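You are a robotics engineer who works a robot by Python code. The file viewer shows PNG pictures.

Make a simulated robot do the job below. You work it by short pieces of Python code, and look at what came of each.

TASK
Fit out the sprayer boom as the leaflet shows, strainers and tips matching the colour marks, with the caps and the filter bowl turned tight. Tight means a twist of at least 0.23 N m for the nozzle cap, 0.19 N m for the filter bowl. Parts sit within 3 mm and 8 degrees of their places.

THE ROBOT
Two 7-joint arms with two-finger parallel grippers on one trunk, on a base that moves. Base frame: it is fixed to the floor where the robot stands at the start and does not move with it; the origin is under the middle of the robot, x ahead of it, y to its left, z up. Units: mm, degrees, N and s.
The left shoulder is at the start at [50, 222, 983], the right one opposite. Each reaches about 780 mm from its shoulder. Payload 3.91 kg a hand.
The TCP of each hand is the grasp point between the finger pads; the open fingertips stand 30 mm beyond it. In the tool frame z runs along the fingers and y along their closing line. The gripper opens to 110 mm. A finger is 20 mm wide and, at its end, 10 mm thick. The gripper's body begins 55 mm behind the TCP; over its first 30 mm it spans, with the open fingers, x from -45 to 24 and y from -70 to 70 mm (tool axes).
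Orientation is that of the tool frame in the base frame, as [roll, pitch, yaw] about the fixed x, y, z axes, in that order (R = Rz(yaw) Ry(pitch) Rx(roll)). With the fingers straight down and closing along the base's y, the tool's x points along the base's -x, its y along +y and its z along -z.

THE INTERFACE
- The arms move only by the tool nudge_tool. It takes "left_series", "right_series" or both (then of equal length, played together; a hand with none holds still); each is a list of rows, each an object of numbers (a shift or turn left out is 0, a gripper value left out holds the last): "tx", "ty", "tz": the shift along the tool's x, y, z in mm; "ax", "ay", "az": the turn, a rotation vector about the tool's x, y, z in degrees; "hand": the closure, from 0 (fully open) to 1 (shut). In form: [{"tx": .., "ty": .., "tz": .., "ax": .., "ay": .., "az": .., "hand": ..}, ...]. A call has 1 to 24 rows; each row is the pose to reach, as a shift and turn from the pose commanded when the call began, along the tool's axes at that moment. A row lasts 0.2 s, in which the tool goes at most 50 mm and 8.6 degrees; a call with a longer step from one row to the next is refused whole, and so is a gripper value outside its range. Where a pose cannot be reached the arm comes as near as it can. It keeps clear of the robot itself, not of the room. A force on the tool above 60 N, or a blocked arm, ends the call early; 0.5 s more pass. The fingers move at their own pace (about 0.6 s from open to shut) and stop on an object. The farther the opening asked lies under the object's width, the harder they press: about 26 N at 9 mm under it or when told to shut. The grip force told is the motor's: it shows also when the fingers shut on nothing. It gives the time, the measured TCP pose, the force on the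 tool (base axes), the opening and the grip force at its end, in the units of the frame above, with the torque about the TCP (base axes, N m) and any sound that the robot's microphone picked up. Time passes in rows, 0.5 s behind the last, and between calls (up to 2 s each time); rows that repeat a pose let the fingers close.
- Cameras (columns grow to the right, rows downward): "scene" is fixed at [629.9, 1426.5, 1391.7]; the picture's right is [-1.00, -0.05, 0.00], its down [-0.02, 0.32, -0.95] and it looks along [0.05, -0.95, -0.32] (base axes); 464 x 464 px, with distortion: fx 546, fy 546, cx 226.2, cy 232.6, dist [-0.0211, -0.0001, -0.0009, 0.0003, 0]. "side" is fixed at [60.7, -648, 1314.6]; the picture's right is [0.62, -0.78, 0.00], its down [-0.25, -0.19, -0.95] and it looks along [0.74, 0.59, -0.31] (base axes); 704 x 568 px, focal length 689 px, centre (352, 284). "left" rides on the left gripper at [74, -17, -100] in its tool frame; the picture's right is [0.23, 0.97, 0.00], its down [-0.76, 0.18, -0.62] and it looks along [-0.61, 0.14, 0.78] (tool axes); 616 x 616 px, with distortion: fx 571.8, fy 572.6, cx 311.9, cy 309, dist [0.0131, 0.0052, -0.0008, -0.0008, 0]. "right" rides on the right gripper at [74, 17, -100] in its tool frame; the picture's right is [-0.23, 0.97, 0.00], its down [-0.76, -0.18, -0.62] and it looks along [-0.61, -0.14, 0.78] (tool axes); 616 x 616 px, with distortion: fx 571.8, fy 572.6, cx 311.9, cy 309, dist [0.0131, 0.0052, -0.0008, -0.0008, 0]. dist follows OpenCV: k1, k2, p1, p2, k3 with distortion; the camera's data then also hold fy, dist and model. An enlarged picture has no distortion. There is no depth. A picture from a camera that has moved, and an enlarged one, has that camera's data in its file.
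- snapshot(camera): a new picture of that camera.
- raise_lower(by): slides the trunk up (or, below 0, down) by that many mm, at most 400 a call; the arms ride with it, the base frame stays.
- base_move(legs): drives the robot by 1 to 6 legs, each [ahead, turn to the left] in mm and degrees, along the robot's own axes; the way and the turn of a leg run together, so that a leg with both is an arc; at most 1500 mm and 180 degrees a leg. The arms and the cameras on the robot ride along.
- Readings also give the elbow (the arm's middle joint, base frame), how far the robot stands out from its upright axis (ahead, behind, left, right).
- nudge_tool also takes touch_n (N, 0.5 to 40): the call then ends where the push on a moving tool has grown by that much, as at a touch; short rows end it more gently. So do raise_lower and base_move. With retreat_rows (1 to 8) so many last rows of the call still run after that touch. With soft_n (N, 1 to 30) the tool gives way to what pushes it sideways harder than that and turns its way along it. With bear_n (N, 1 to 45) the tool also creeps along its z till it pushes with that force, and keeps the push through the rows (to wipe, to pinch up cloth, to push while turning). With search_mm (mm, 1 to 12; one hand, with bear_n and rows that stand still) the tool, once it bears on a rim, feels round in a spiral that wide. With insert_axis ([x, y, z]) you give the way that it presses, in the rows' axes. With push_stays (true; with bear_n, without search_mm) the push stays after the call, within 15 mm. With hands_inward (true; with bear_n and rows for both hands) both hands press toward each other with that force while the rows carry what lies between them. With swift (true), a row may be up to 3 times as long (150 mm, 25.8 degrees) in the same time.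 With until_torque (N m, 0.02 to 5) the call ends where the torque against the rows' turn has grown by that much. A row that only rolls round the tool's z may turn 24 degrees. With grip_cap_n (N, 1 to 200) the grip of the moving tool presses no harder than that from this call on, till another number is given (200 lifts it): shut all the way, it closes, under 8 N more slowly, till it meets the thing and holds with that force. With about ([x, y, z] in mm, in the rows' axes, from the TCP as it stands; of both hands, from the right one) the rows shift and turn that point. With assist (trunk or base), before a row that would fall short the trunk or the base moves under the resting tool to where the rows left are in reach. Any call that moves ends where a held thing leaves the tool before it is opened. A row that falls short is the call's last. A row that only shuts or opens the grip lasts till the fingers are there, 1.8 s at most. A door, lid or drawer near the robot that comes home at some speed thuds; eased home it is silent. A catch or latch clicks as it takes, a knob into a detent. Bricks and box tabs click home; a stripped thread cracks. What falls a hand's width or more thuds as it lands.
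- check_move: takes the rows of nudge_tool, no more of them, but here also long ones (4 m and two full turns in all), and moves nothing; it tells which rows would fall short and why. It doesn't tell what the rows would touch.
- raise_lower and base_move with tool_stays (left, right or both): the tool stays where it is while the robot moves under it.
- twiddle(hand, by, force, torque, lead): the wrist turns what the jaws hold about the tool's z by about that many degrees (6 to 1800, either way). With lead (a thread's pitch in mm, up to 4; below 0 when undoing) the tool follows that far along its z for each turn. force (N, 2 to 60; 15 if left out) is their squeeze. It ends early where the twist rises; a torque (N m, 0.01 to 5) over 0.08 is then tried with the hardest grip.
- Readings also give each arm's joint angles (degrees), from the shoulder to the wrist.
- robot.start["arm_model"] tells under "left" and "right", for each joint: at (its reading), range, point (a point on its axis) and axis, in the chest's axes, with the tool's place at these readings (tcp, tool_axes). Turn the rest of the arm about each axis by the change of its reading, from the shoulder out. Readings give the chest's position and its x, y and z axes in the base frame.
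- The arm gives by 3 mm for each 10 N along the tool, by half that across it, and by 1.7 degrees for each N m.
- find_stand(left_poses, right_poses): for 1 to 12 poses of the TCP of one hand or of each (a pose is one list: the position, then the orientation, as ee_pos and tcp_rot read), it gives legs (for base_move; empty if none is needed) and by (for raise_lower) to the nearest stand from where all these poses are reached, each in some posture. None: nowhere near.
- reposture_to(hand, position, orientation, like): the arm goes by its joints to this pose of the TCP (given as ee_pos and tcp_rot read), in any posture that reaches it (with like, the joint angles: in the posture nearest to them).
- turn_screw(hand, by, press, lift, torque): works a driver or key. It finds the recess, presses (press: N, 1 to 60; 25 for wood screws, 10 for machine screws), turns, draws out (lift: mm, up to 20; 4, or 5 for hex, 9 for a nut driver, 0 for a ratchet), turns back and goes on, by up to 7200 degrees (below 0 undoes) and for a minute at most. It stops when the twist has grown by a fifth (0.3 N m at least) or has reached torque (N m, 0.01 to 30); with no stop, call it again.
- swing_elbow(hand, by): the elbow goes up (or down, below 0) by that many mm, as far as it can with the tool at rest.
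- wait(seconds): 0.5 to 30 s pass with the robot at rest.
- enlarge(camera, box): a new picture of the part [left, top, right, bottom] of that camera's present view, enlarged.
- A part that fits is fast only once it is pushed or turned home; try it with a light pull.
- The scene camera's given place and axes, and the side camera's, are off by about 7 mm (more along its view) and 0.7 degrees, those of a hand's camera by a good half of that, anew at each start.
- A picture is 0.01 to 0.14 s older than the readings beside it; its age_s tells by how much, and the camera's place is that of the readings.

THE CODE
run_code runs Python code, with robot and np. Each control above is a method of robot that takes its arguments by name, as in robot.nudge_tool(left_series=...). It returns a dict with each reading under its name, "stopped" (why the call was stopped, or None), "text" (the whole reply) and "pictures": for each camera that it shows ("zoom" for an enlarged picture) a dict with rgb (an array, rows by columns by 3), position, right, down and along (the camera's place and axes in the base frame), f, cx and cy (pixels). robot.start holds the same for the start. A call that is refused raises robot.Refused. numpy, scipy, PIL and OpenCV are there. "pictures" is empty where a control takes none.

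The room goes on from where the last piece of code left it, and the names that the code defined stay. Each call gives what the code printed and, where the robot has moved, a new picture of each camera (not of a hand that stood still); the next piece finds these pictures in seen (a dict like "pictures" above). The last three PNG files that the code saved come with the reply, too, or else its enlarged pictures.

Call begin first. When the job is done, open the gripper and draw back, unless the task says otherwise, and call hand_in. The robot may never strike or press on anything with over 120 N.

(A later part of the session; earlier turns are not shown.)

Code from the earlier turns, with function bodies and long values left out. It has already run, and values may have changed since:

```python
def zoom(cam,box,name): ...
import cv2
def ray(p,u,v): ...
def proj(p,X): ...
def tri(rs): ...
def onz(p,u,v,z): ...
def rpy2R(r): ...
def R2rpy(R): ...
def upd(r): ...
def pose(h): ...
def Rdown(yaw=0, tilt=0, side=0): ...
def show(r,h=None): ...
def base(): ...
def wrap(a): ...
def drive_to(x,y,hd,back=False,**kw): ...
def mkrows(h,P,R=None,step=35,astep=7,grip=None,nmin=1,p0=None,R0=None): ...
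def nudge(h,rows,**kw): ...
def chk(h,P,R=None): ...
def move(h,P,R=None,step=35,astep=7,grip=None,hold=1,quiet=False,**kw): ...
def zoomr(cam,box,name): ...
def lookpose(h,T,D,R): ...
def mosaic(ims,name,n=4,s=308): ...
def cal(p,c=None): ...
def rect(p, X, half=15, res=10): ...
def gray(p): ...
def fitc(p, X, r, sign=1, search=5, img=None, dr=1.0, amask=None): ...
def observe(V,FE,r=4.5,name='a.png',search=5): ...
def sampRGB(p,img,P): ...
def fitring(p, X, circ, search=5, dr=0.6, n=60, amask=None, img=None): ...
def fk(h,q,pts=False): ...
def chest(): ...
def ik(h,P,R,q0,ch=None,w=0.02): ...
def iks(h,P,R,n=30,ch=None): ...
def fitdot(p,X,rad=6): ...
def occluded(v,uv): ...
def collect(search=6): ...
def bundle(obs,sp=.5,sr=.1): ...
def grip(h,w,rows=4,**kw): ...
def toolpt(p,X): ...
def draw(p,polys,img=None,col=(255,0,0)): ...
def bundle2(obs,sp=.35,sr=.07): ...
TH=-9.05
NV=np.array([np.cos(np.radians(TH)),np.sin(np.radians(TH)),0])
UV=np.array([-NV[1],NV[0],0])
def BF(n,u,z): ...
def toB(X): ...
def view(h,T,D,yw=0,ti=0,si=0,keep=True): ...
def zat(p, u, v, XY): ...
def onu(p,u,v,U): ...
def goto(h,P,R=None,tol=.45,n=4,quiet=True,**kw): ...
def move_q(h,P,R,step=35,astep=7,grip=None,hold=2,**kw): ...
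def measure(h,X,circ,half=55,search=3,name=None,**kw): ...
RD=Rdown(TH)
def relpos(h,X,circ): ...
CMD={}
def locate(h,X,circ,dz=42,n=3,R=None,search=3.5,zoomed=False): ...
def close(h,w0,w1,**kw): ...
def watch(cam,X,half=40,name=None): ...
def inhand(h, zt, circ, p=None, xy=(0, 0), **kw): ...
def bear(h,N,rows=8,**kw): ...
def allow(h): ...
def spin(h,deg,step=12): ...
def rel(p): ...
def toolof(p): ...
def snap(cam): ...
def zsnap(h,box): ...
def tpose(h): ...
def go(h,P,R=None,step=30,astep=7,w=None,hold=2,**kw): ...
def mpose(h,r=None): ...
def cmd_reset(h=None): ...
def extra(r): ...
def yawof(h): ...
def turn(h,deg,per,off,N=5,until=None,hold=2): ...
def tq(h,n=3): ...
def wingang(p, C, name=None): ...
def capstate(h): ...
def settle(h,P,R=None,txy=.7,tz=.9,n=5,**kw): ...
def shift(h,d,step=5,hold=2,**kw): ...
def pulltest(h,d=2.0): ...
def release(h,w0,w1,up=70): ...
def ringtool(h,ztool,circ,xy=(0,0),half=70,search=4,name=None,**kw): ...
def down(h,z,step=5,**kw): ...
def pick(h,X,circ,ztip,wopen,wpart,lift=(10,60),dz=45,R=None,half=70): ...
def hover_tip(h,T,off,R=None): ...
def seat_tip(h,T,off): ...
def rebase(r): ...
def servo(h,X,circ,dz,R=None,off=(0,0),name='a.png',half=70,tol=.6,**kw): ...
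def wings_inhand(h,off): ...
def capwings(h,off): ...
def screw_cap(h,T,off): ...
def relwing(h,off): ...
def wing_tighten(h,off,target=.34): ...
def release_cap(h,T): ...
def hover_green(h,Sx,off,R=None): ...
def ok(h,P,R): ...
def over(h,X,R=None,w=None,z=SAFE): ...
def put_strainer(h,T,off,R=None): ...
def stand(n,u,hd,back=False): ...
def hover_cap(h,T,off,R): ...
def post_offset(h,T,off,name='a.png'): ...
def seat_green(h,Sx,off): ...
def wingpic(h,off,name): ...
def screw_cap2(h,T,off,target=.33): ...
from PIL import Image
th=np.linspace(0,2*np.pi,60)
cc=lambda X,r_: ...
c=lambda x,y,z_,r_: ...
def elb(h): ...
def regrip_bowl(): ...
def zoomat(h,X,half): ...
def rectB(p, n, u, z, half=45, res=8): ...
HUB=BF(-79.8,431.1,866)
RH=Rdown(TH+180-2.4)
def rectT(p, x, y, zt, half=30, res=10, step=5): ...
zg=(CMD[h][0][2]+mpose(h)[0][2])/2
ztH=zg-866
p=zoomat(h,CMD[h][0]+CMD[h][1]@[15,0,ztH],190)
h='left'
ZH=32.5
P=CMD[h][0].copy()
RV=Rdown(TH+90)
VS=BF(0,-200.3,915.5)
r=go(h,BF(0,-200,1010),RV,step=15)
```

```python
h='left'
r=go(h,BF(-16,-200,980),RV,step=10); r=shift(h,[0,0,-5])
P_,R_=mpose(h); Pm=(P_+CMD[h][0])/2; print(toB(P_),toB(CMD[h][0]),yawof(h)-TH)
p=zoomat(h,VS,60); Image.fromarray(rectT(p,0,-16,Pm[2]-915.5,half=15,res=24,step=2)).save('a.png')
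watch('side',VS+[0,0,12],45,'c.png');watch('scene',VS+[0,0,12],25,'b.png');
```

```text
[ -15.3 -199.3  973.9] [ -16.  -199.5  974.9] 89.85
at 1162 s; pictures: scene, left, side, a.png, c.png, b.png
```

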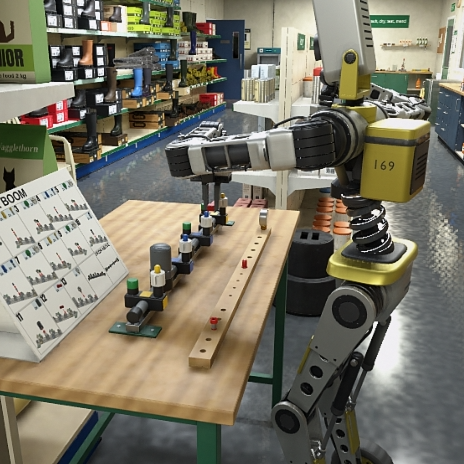

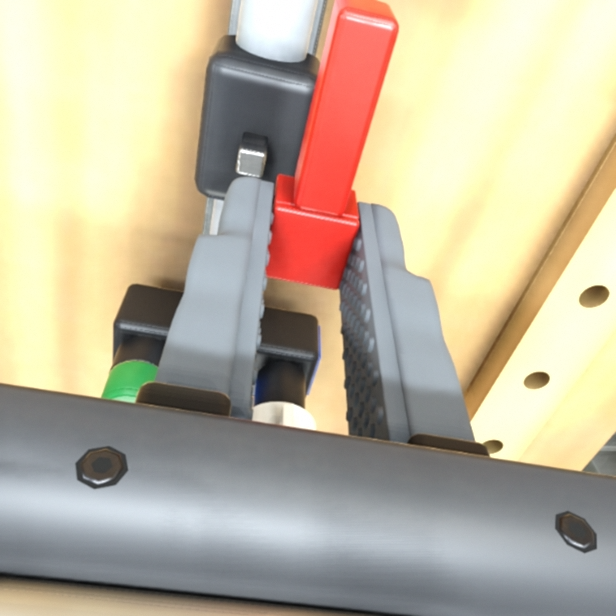

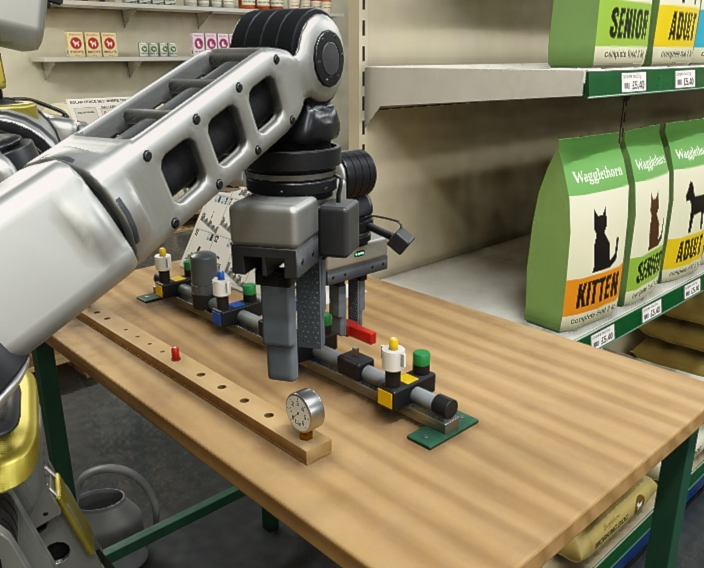

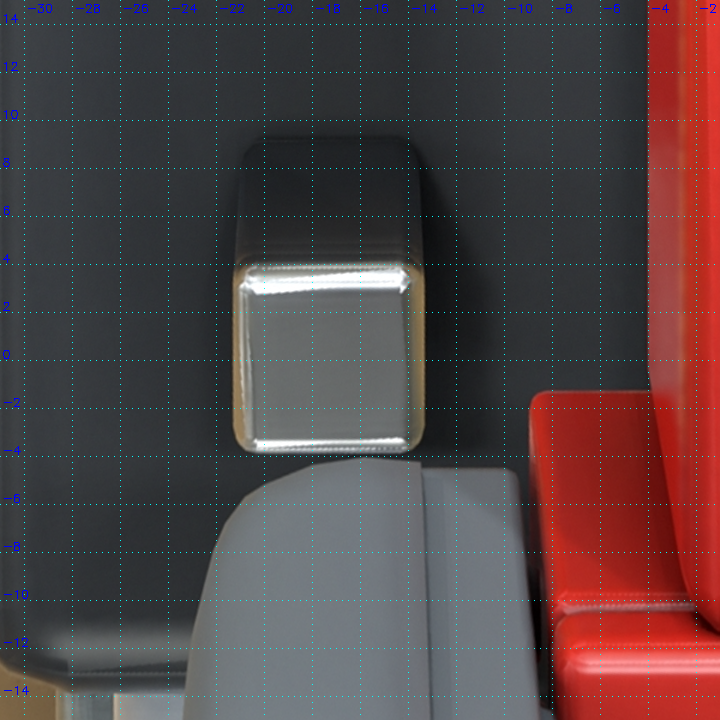

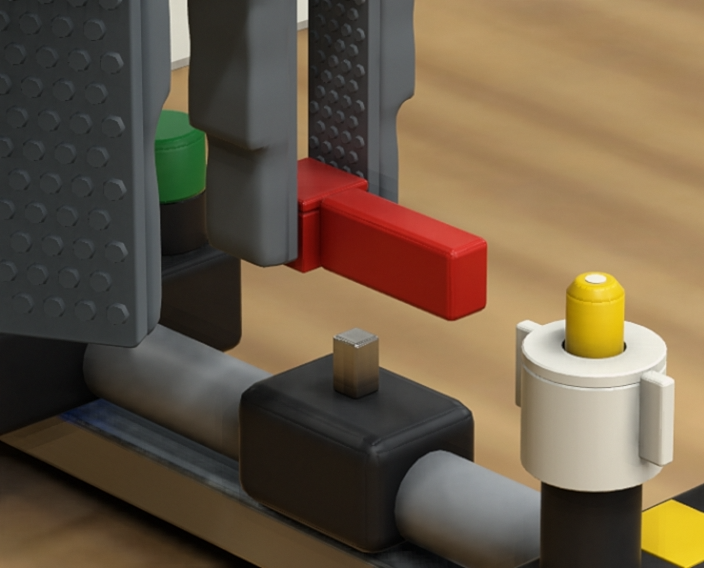

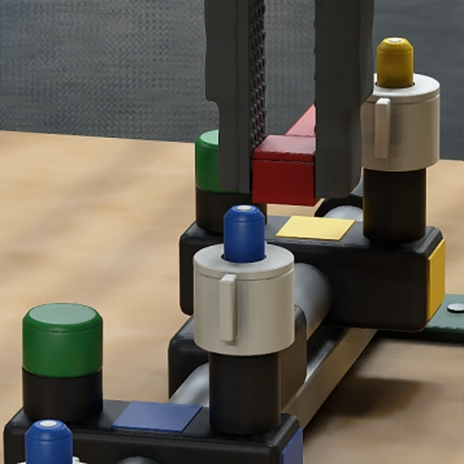

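```python
h='left'
p=zoomat(h,VS-[0,0,10],130); Image.fromarray(rectT(p,5,-17,Pm[2]-902.2,half=30,res=12,step=5)).save('a.png')
tgt=CMD[h][0]+CMD[h][1]@np.array([-1.3,-17.1,0]); print(toB(tgt))
r=go(h,np.r_[tgt[:2],965],RV,step=6); r=go(h,np.r_[tgt[:2],915.5+ZH+3],RV,step=3,touch_n=3)
P_,R_=mpose(h); Pm=(P_+CMD[h][0])/2; print(toB(P_),toB(CMD[h][0]),yawof(h)-TH,r['stopped'])
p=zoomat(h,VS-[0,0,10],130); Image.fromarray(rectT(p,5,0,Pm[2]-902.2,half=30,res=12,step=5)).save('b.png')
watch('side',VS+[0,0,5],30,'c.png');
```

```text
[   1.1 -198.2  974.9]
[   0.9 -198.6  950.4] [   1.1 -198.3  950.9] 89.95000000000002 None
at 1164 s; pictures: scene, left, side, a.png, b.png, c.png
```

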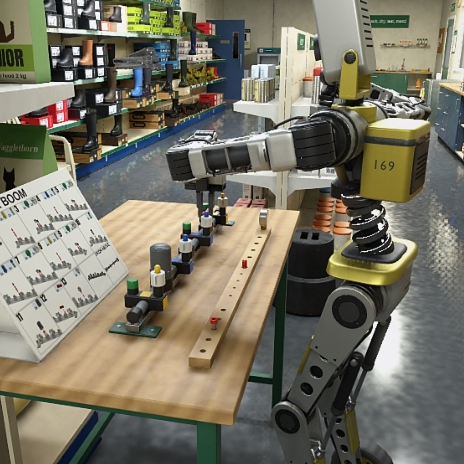

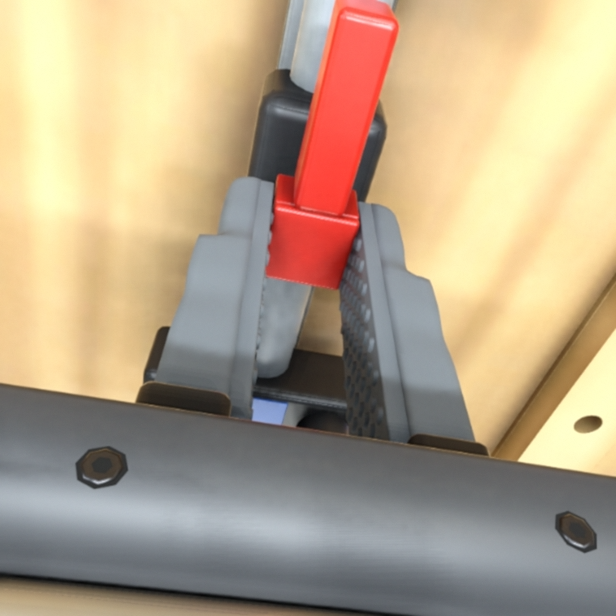

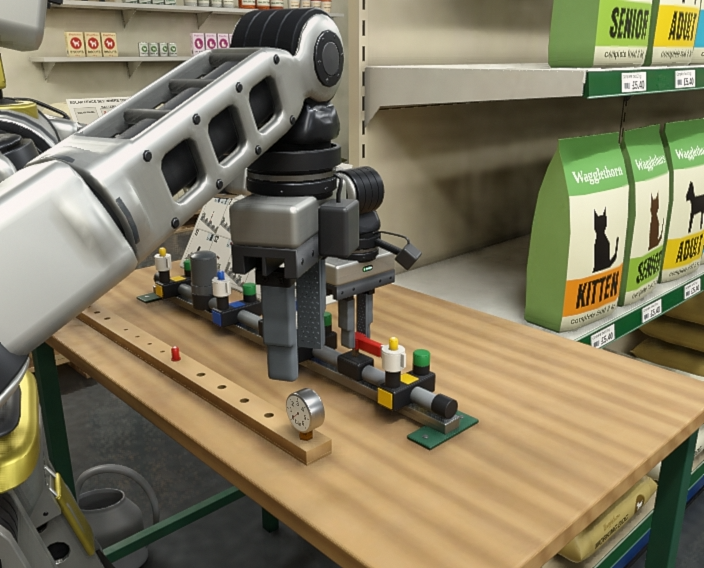

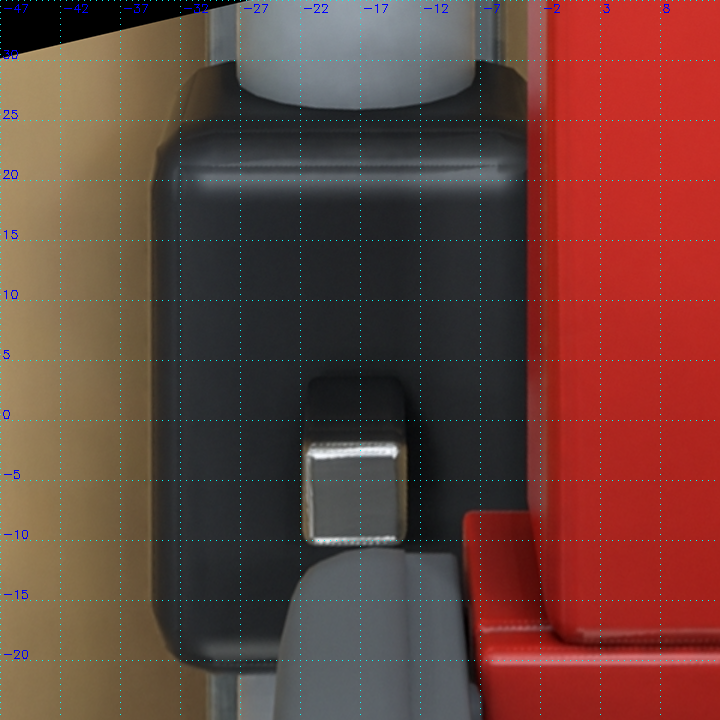

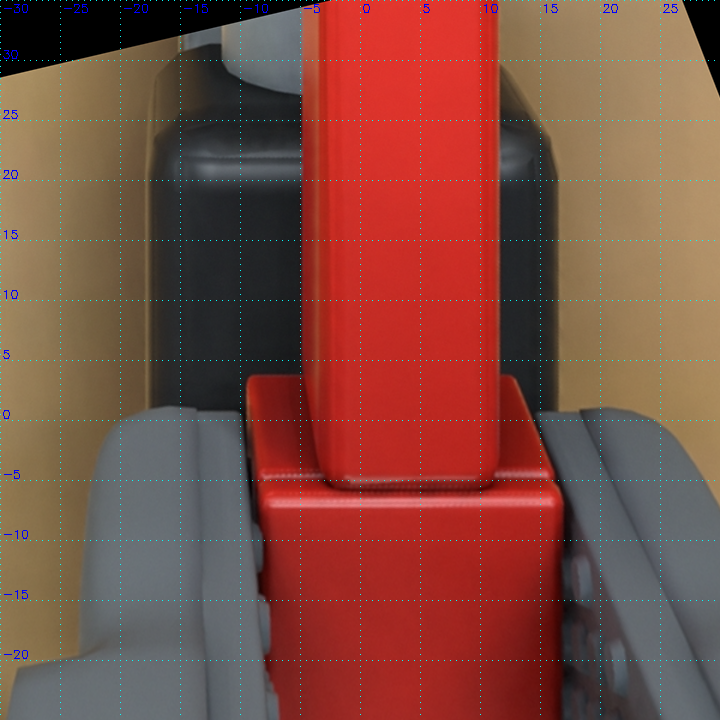

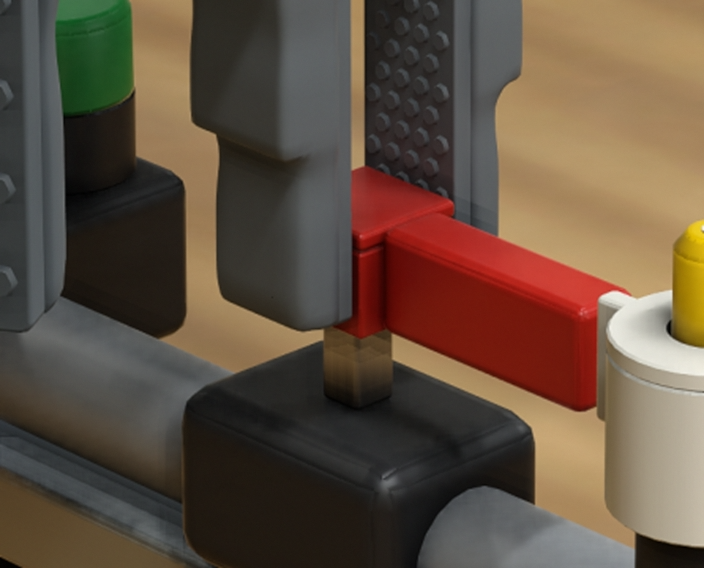

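```python
h='left'
P=CMD[h][0]+CMD[h][1]@np.array([-0.3,-0.2,0])
r=go(h,np.r_[P[:2],902.2+ZH-3],RV,step=1.2,touch_n=3); print(r['stopped'],toB(CMD[h][0]),'hub bottom',CMD[h][0][2]-ZH,r[h+'_wrist_force'],r[h+'_torque'],extra(r))
watch('side',VS+[0,0,0],30,'c.png');
```

```text
STOP stopped in row 6 (left hand): the force on the tool changed by as much as was asked; the commanded pose now lies on the row's line, as far along as the tool got []
stopped in row 6 (left hand): the force on the tool changed by as much as was asked; the commanded pose now lies on the row's line, as far along as the tool got [   1.1 -197.8  946. ] hub bottom 913.5020570579884 [0.1, 0.8, -1.0] [0.02, -0.01, 0.02] ["stopped in row 6 (left hand): the force on the tool changed by as much as was asked; the commanded pose now lies on the row's line, as far along as the tool got"]
at 1166 s; pictures: scene, left, side, c.png
```

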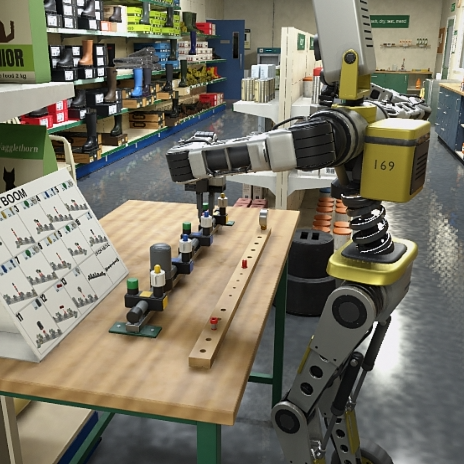

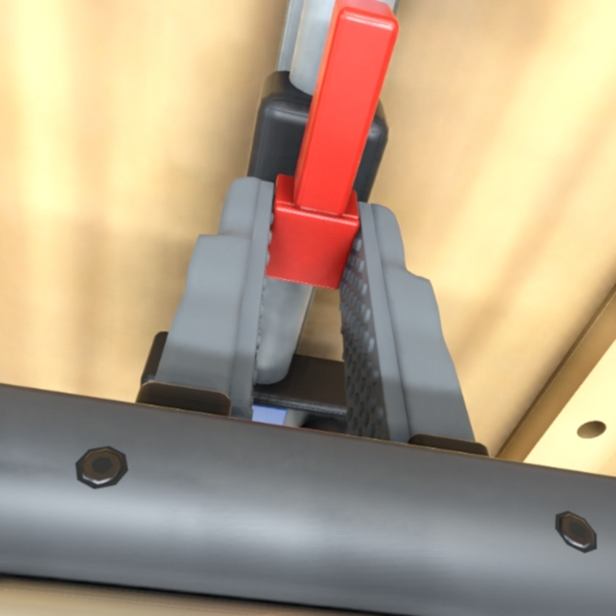

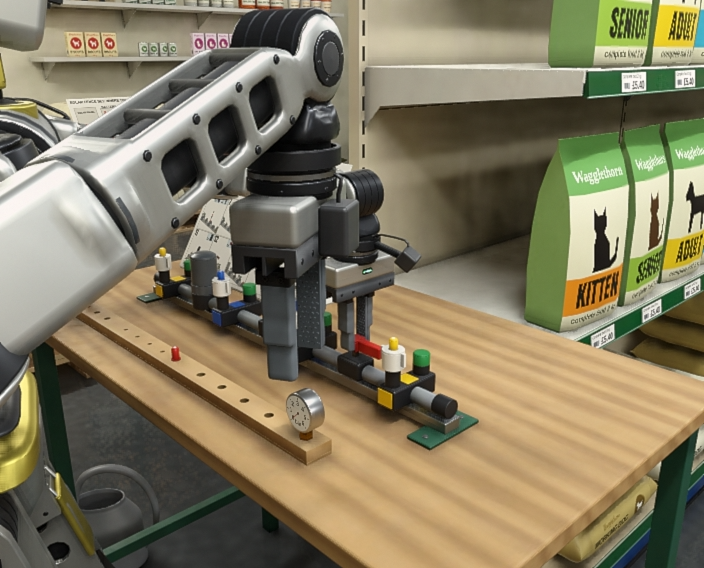

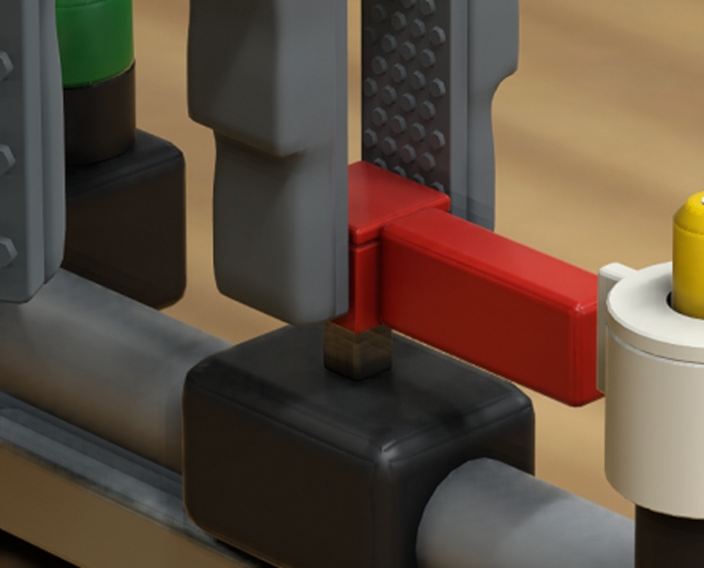

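```python
h='left'
r=bear(h,6,8); print('hub bottom',mpose(h)[0][2]-ZH)
watch('side',VS+[0,0,0],30,'c.png');
```

```text
bear 6 moved [  0.2  -1.1 -10.2] z 935.9 F [-1.2, 3.4, 6.8] [-0.27, 1.69, 2.02] T [0.07, 0.05, -0.02] w 19.5 None ['heard: snap']
hub bottom 902.1023018830167
at 1168 s; pictures: scene, left, side, c.png
```

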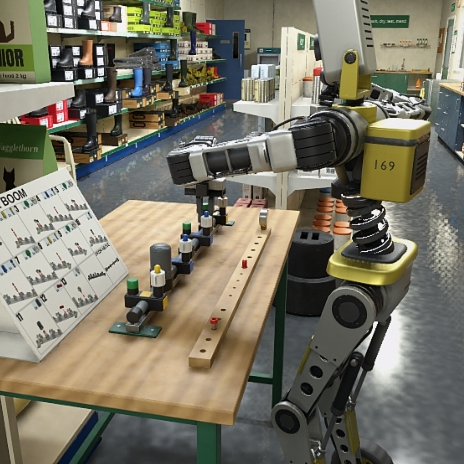

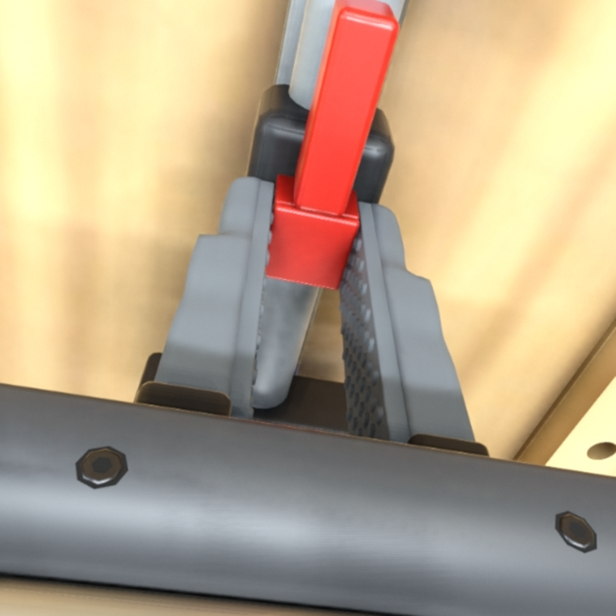

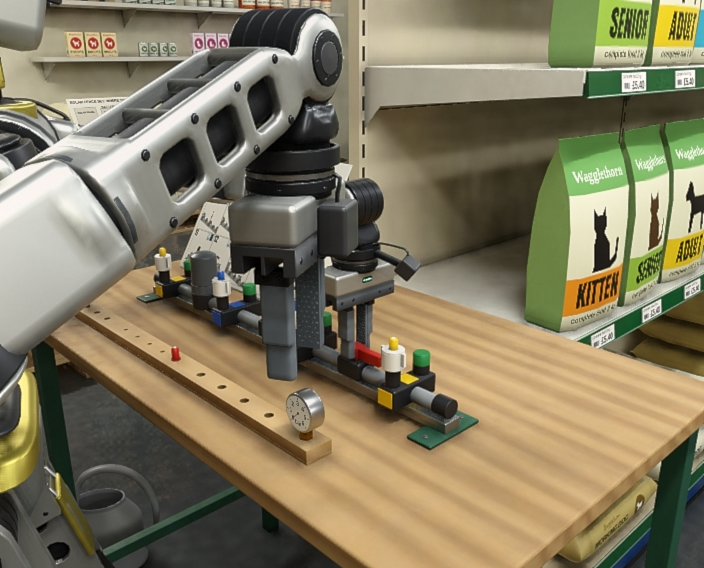

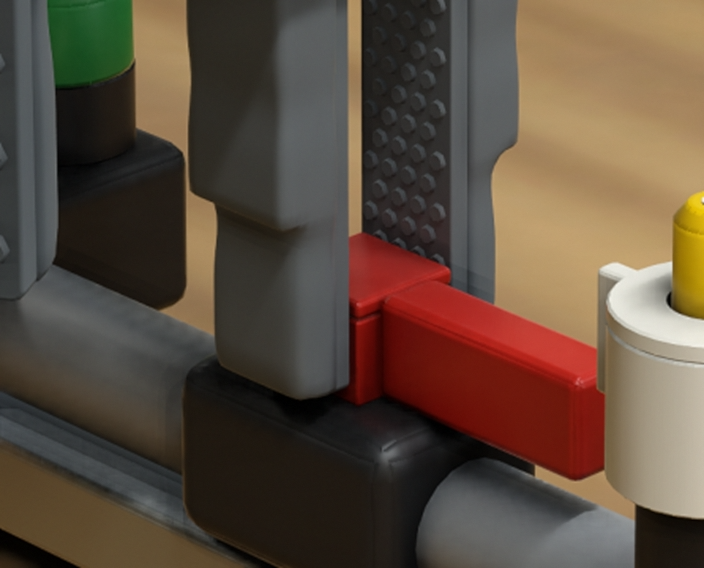

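```python
h='left'
r=bear(h,12,6); print('hub bottom',mpose(h)[0][2]-ZH)
for i in range(9):
    r=nudge(h,[{'tz':-1.5}]*3); f=r[h+'_wrist_force'][2]; print(i,f,round(mpose(h)[0][2]-ZH,1),extra(r))
    if f<-2.5: break
r=bear(h,8,5); print('hub bottom',mpose(h)[0][2]-ZH)
release(h,18,36,up=85)
watch('side',VS+[0,0,0],35,'c.png')
p=zoomat(h,VS-[0,0,0]-20*UV,120); Image.fromarray(rectB(cal(p),0,-220,918.3,half=45)).save('a.png')
```

```text
bear 12 moved [-0.1  0.1 -0.1] z 935.8 F [-1.2, 4.7, 10.8] [-0.68, 5.13, 11.03] T [0.01, 0.1, 0.03] w 19.5 None []
hub bottom 902.0680773548585
0 7.6 903.0 []
1 6.0 903.0 []
2 3.9 903.0 []
3 0.5 903.4 []
4 -1.4 901.8 []
5 -6.2 901.9 []
bear 8 moved [0. 0. 0.] z 936.2 F [-1.9, 4.7, 7.3] [-0.89, 5.21, 8.12] T [0.01, 0.13, 0.03] w 19.5 None []
hub bottom 901.9013031118773
at 1179 s; pictures: scene, left, side, c.png, a.png
```

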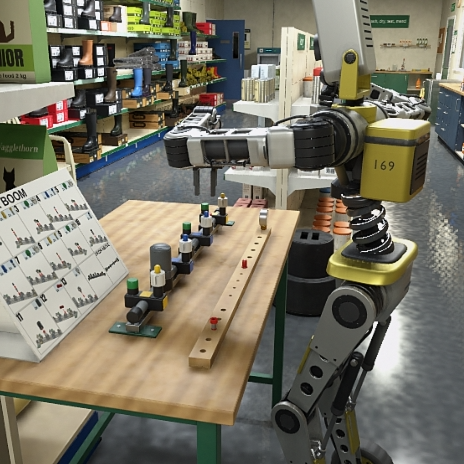

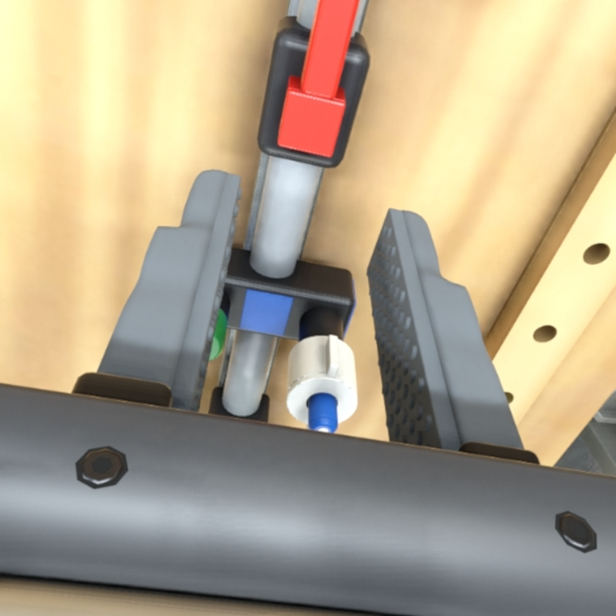

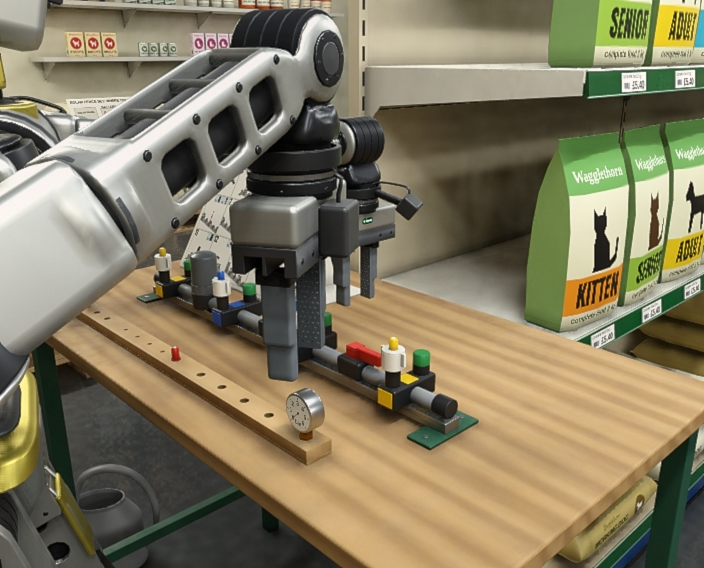

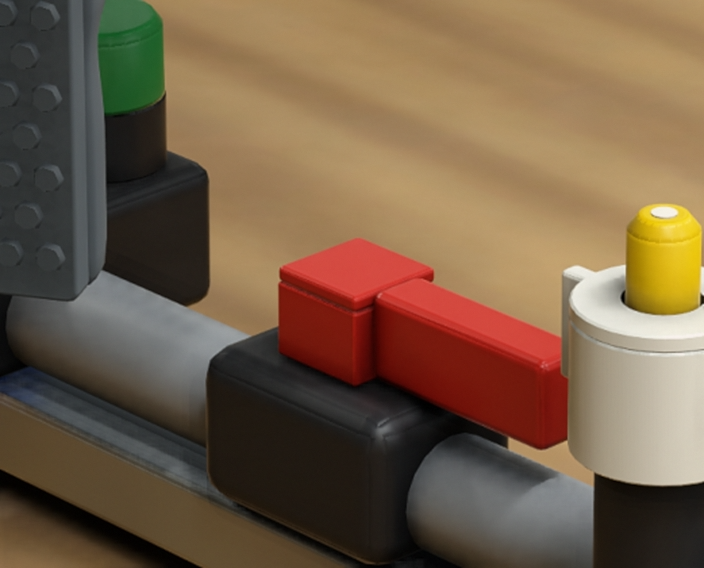

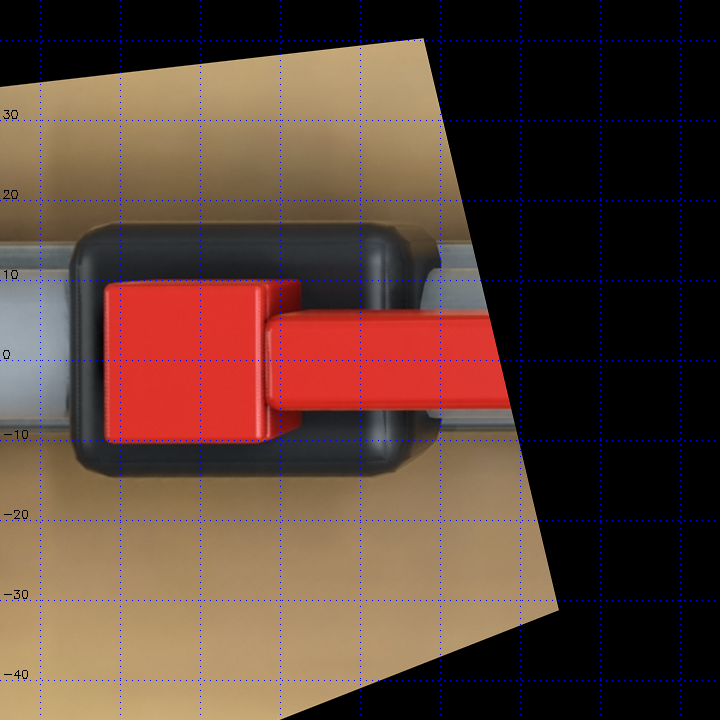

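```python
h='left'
P=CMD[h][0].copy(); go(h,[P[0],P[1],1100],step=20)
ok(h,BF(-60,150,1120),Rdown(TH+60)); r=go(h,BF(-60,150,1120),Rdown(TH+60))
ok(h,BF(-150,340,1130),Rdown(TH+30)); r=go(h,BF(-150,340,1130),Rdown(TH+30)); print(allow(h))
rebase(robot.base_move(legs=[[0,11]]))
h='right'
print(allow(h),yawof(h)-TH,toB(CMD[h][0]))
GA=BF(-161,-282,908)
for X in (BF(-161,-282,1040),BF(-161,-282,925),BF(0,0,1080),BF(0,0,975)): print(chk(h,X,RD)['text'])
```

```text
(["left joints allow a turn about the tool's z of: [50.0, -310.0]"], [81.7, 131.1, -57.4, 131.4, -68.0, 105.5, -126.0])
base [-432.8  -38.3] hd -7.75 None [302.0, 293.0, 525.0, 582.0] []
([], [107.2, 98.8, -78.6, 131.8, -72.3, 112.5, -103.5]) -48.150000000000006 [-240.6 -450.4 1121.6]
every row is in reach
every row is in reach
every row is in reach
every row is in reach
at 1188 s; pictures: scene, right, left, side
```

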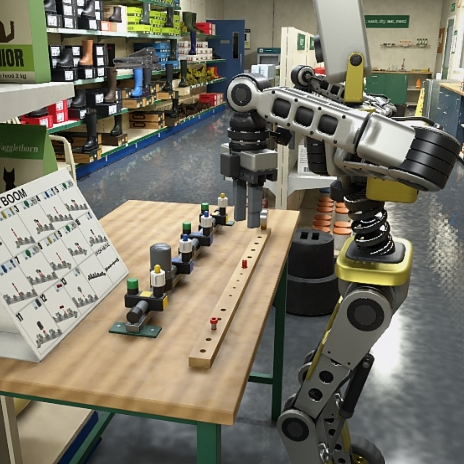

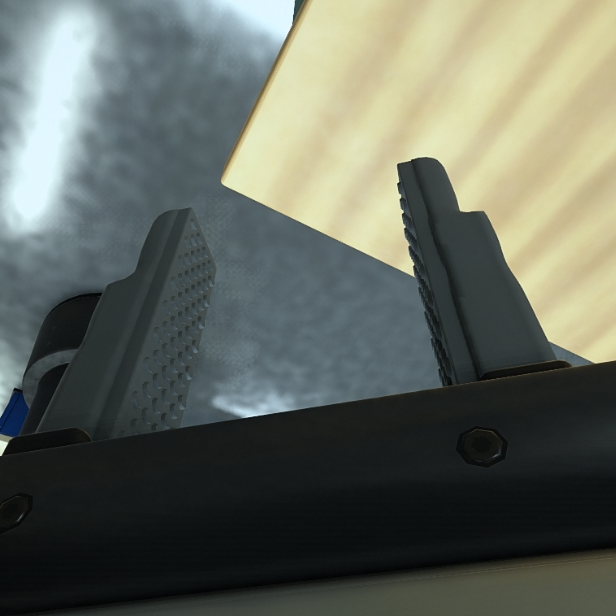

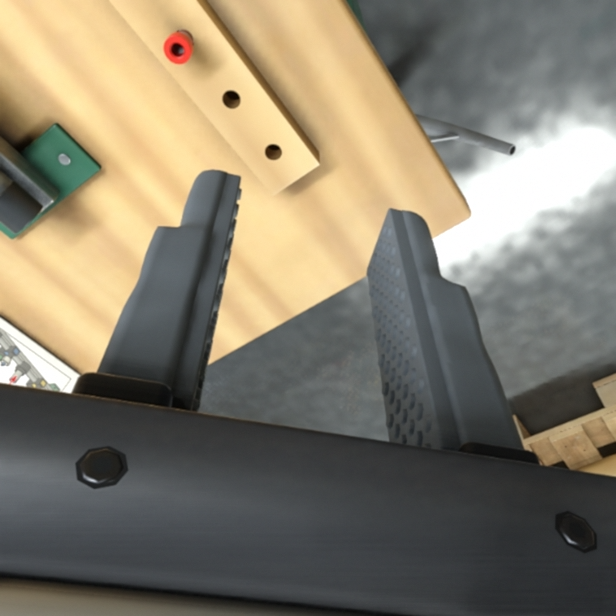

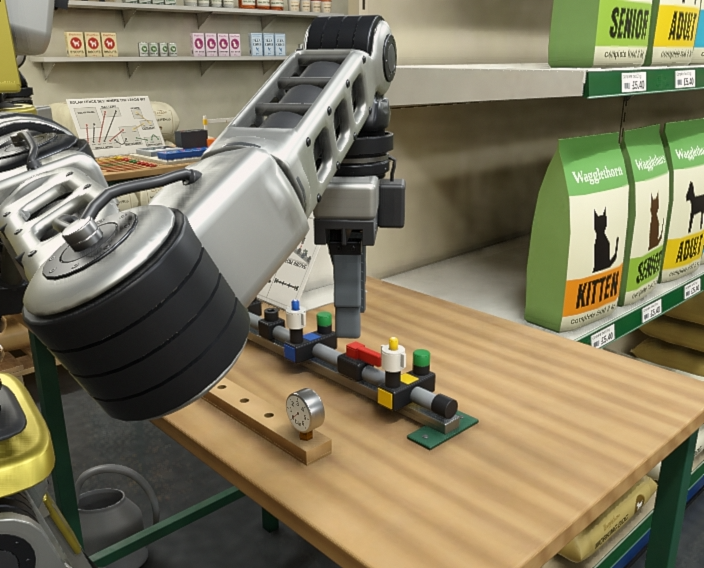

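```python
h='right'
r=go(h,BF(-161,-282,1040),Rdown(TH-90),w=76); r=go(h,BF(-161,-282,990),Rdown(TH-90),step=15); print(allow(h))
pG1=zoomat(h,GA,115); Image.fromarray(pG1['rgb']).save('a.png')
r=go(h,BF(-161,-282,990),RD); print(allow(h))
pG2=zoomat(h,GA,115); Image.fromarray(pG2['rgb']).save('b.png')
watch('side',GA-[0,0,10],45,'c.png');
```

```text
(["right joints allow a turn about the tool's z of: [190.0, -150.0]"], [88.8, 61.7, -93.8, 136.5, -93.9, 87.3, -22.9])
(["right joints allow a turn about the tool's z of: [280.0, -60.0]"], [89.2, 61.7, -94.3, 136.0, -94.0, 86.7, -113.5])
at 1194 s; pictures: scene, right, side, a.png, b.png, c.png
```

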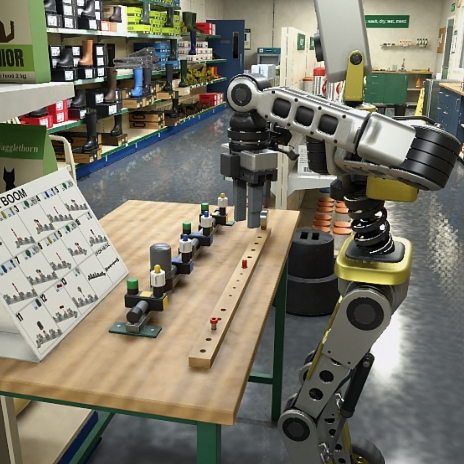

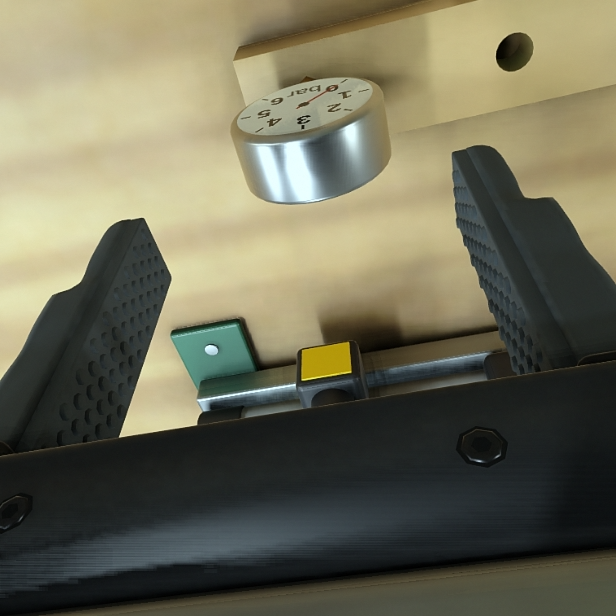

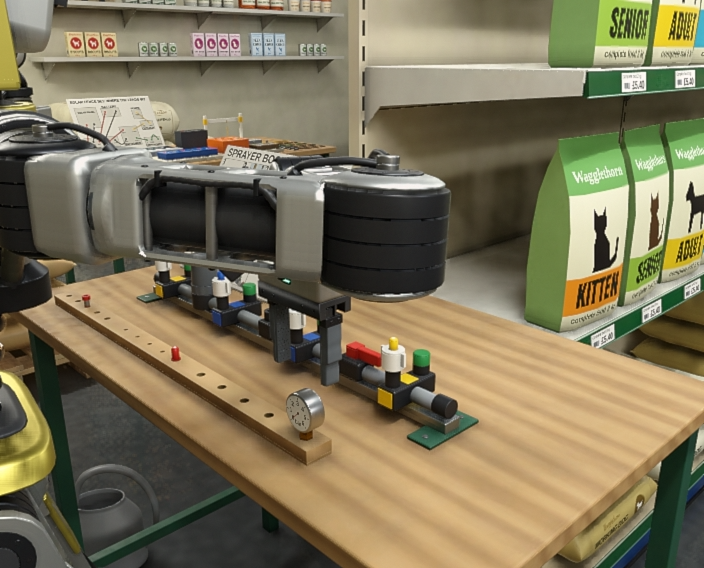

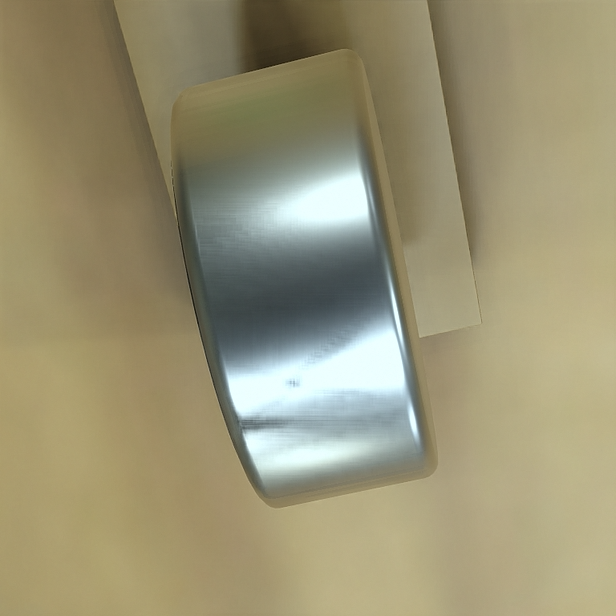

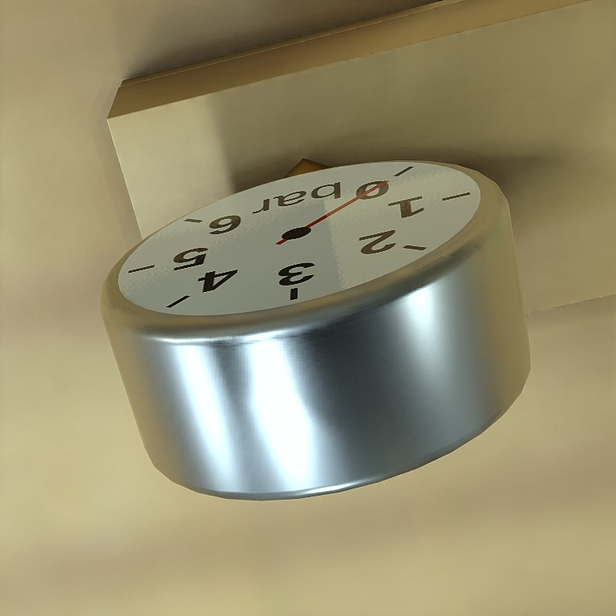

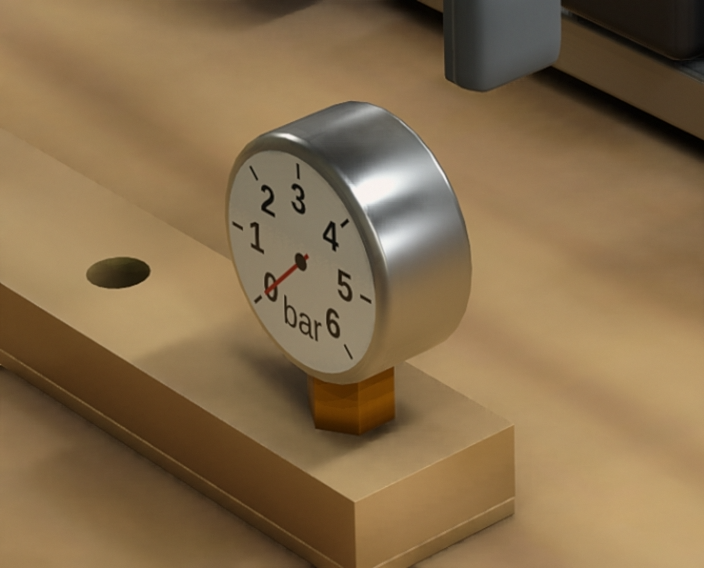

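```python
pS=watch('side',GA-[0,0,10],45,None)
```

```text
at 1194 s; pictures: 2408_zoom.png
```

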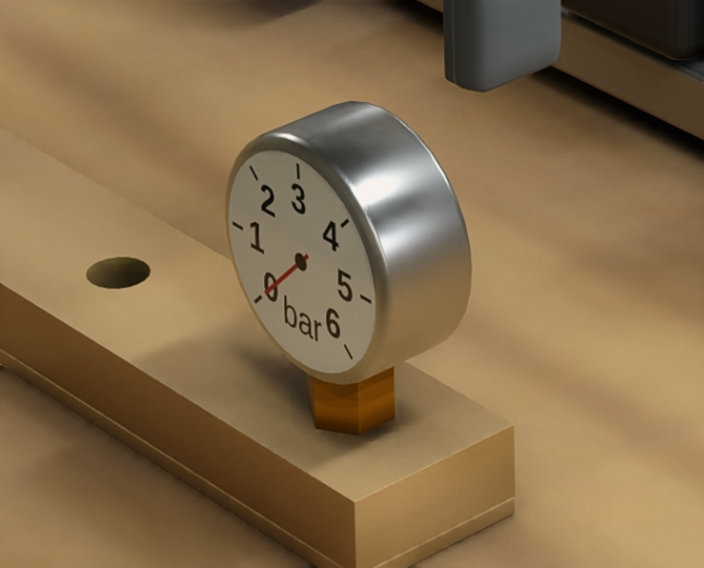

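```python
pts={'c':((297,234),(301,261)),'1':((470,195),(232,224)),'5':((128,270),(371,300)),'3':((294,299),(298,164))}
W={}
for k,(a,b) in pts.items():
    X,e=tri([ray(cal(pG2),*a),ray(cal(pS),*b)]); W[k]=toB(X); print(k,toB(X),np.round(e,2))
def gauge_polys(n,u,z,psi,r=25,t=11,rb=1.5):
    a=np.cos(np.radians(psi))*NV+np.sin(np.radians(psi))*UV; b=-np.sin(np.radians(psi))*NV+np.cos(np.radians(psi))*UV
    Cc=BF(n,u,z); ring=lambda s,r_:Cc+s*a+r_*(np.cos(th)[:,None]*b+np.sin(th)[:,None]*np.array([0,0,1.]))
    return [ring(-t+rb,r),ring(t-rb,r),ring(-t,r-rb),ring(t,r-rb)]
cz=W['c']; G0=(cz[0]+11.3,cz[1],cz[2],0)
Image.fromarray(draw(pG1,gauge_polys(*G0),None,(255,0,255))).save('a.png')
Image.fromarray(draw(pG2,gauge_polys(*G0),None,(255,0,255))).save('b.png')
Image.fromarray(draw(pS,gauge_polys(*G0),None,(255,0,255))).save('c.png')
```

```text
c [-171.3 -280.8  907.5] [1.4 1.4]
1 [-171.4 -260.1  907.2] [1.6 1.6]
5 [-171.6 -301.5  907.8] [1.2 1.2]
3 [-171.5 -280.8  928.2] [1.3 1.3]
at 1194 s; pictures: a.png, b.png, c.png
```

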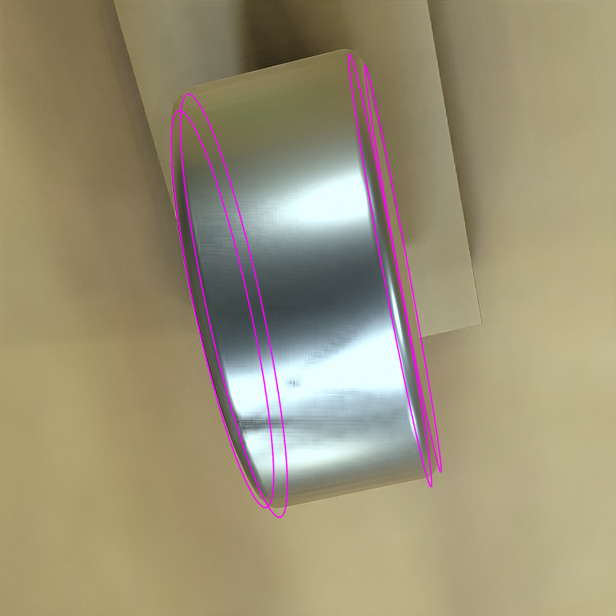

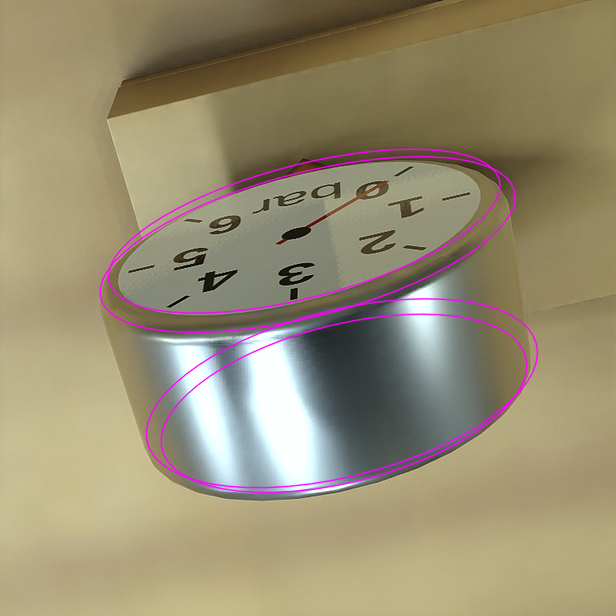

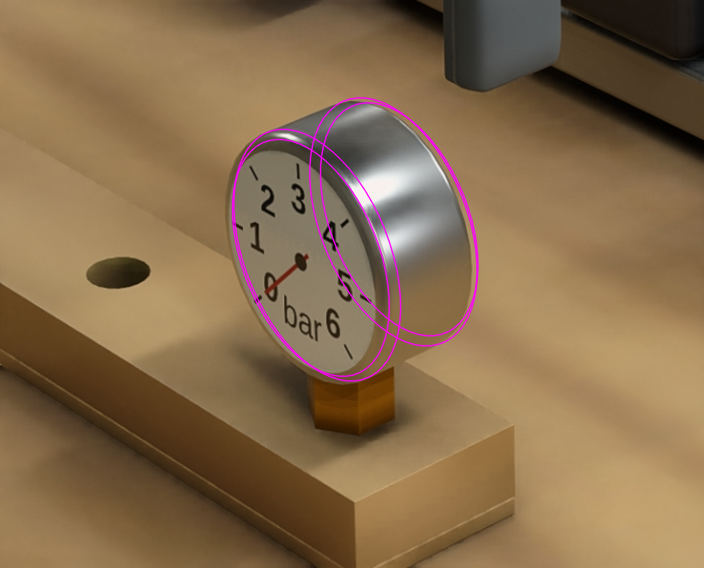

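```python
h='right'
GA=BF(-159.9,-281.2,908)
r=go(h,np.r_[GA[:2],975],RD,w=68); r=go(h,np.r_[GA[:2],966],RD)
def gauge_tool(p,x,y,z,r=25,t=11,rb=1.5,stem=None):
    ring=lambda s,r_:toolpt(p,np.stack([x+s+0*th,y+r_*np.cos(th),z+r_*np.sin(th)],1))
    L=[ring(-t+rb,r),ring(t-rb,r),ring(t,r-rb-1)]
    if stem:
        for zz,rr in stem: L.append(toolpt(p,np.stack([x+rr*np.cos(th),y+rr*np.sin(th),z+zz+0*th],1)))
    return L
P_,R_=mpose(h); print(toB(P_),toB(CMD[h][0]))
p=zoomat(h,GA,125); Image.fromarray(draw(p,gauge_tool(p,0,0,CMD[h][0][2]-908),None,(255,0,255))).save('a.png')
r=down(h,924,touch_n=4); r=down(h,922,touch_n=4); print(r['stopped'],toB(CMD[h][0]))
p=zoomat(h,GA,160); Image.fromarray(draw(p,gauge_tool(p,0,0,CMD[h][0][2]-908),None,(255,0,255))).save('b.png')
watch('scene',GA,25,'c.png');
```

```text
[-159.2 -281.5  966.3] [-159.7 -281.3  966.1]
None [-159.8 -281.   921.9]
at 1198 s; pictures: scene, right, side, a.png, b.png, c.png
```

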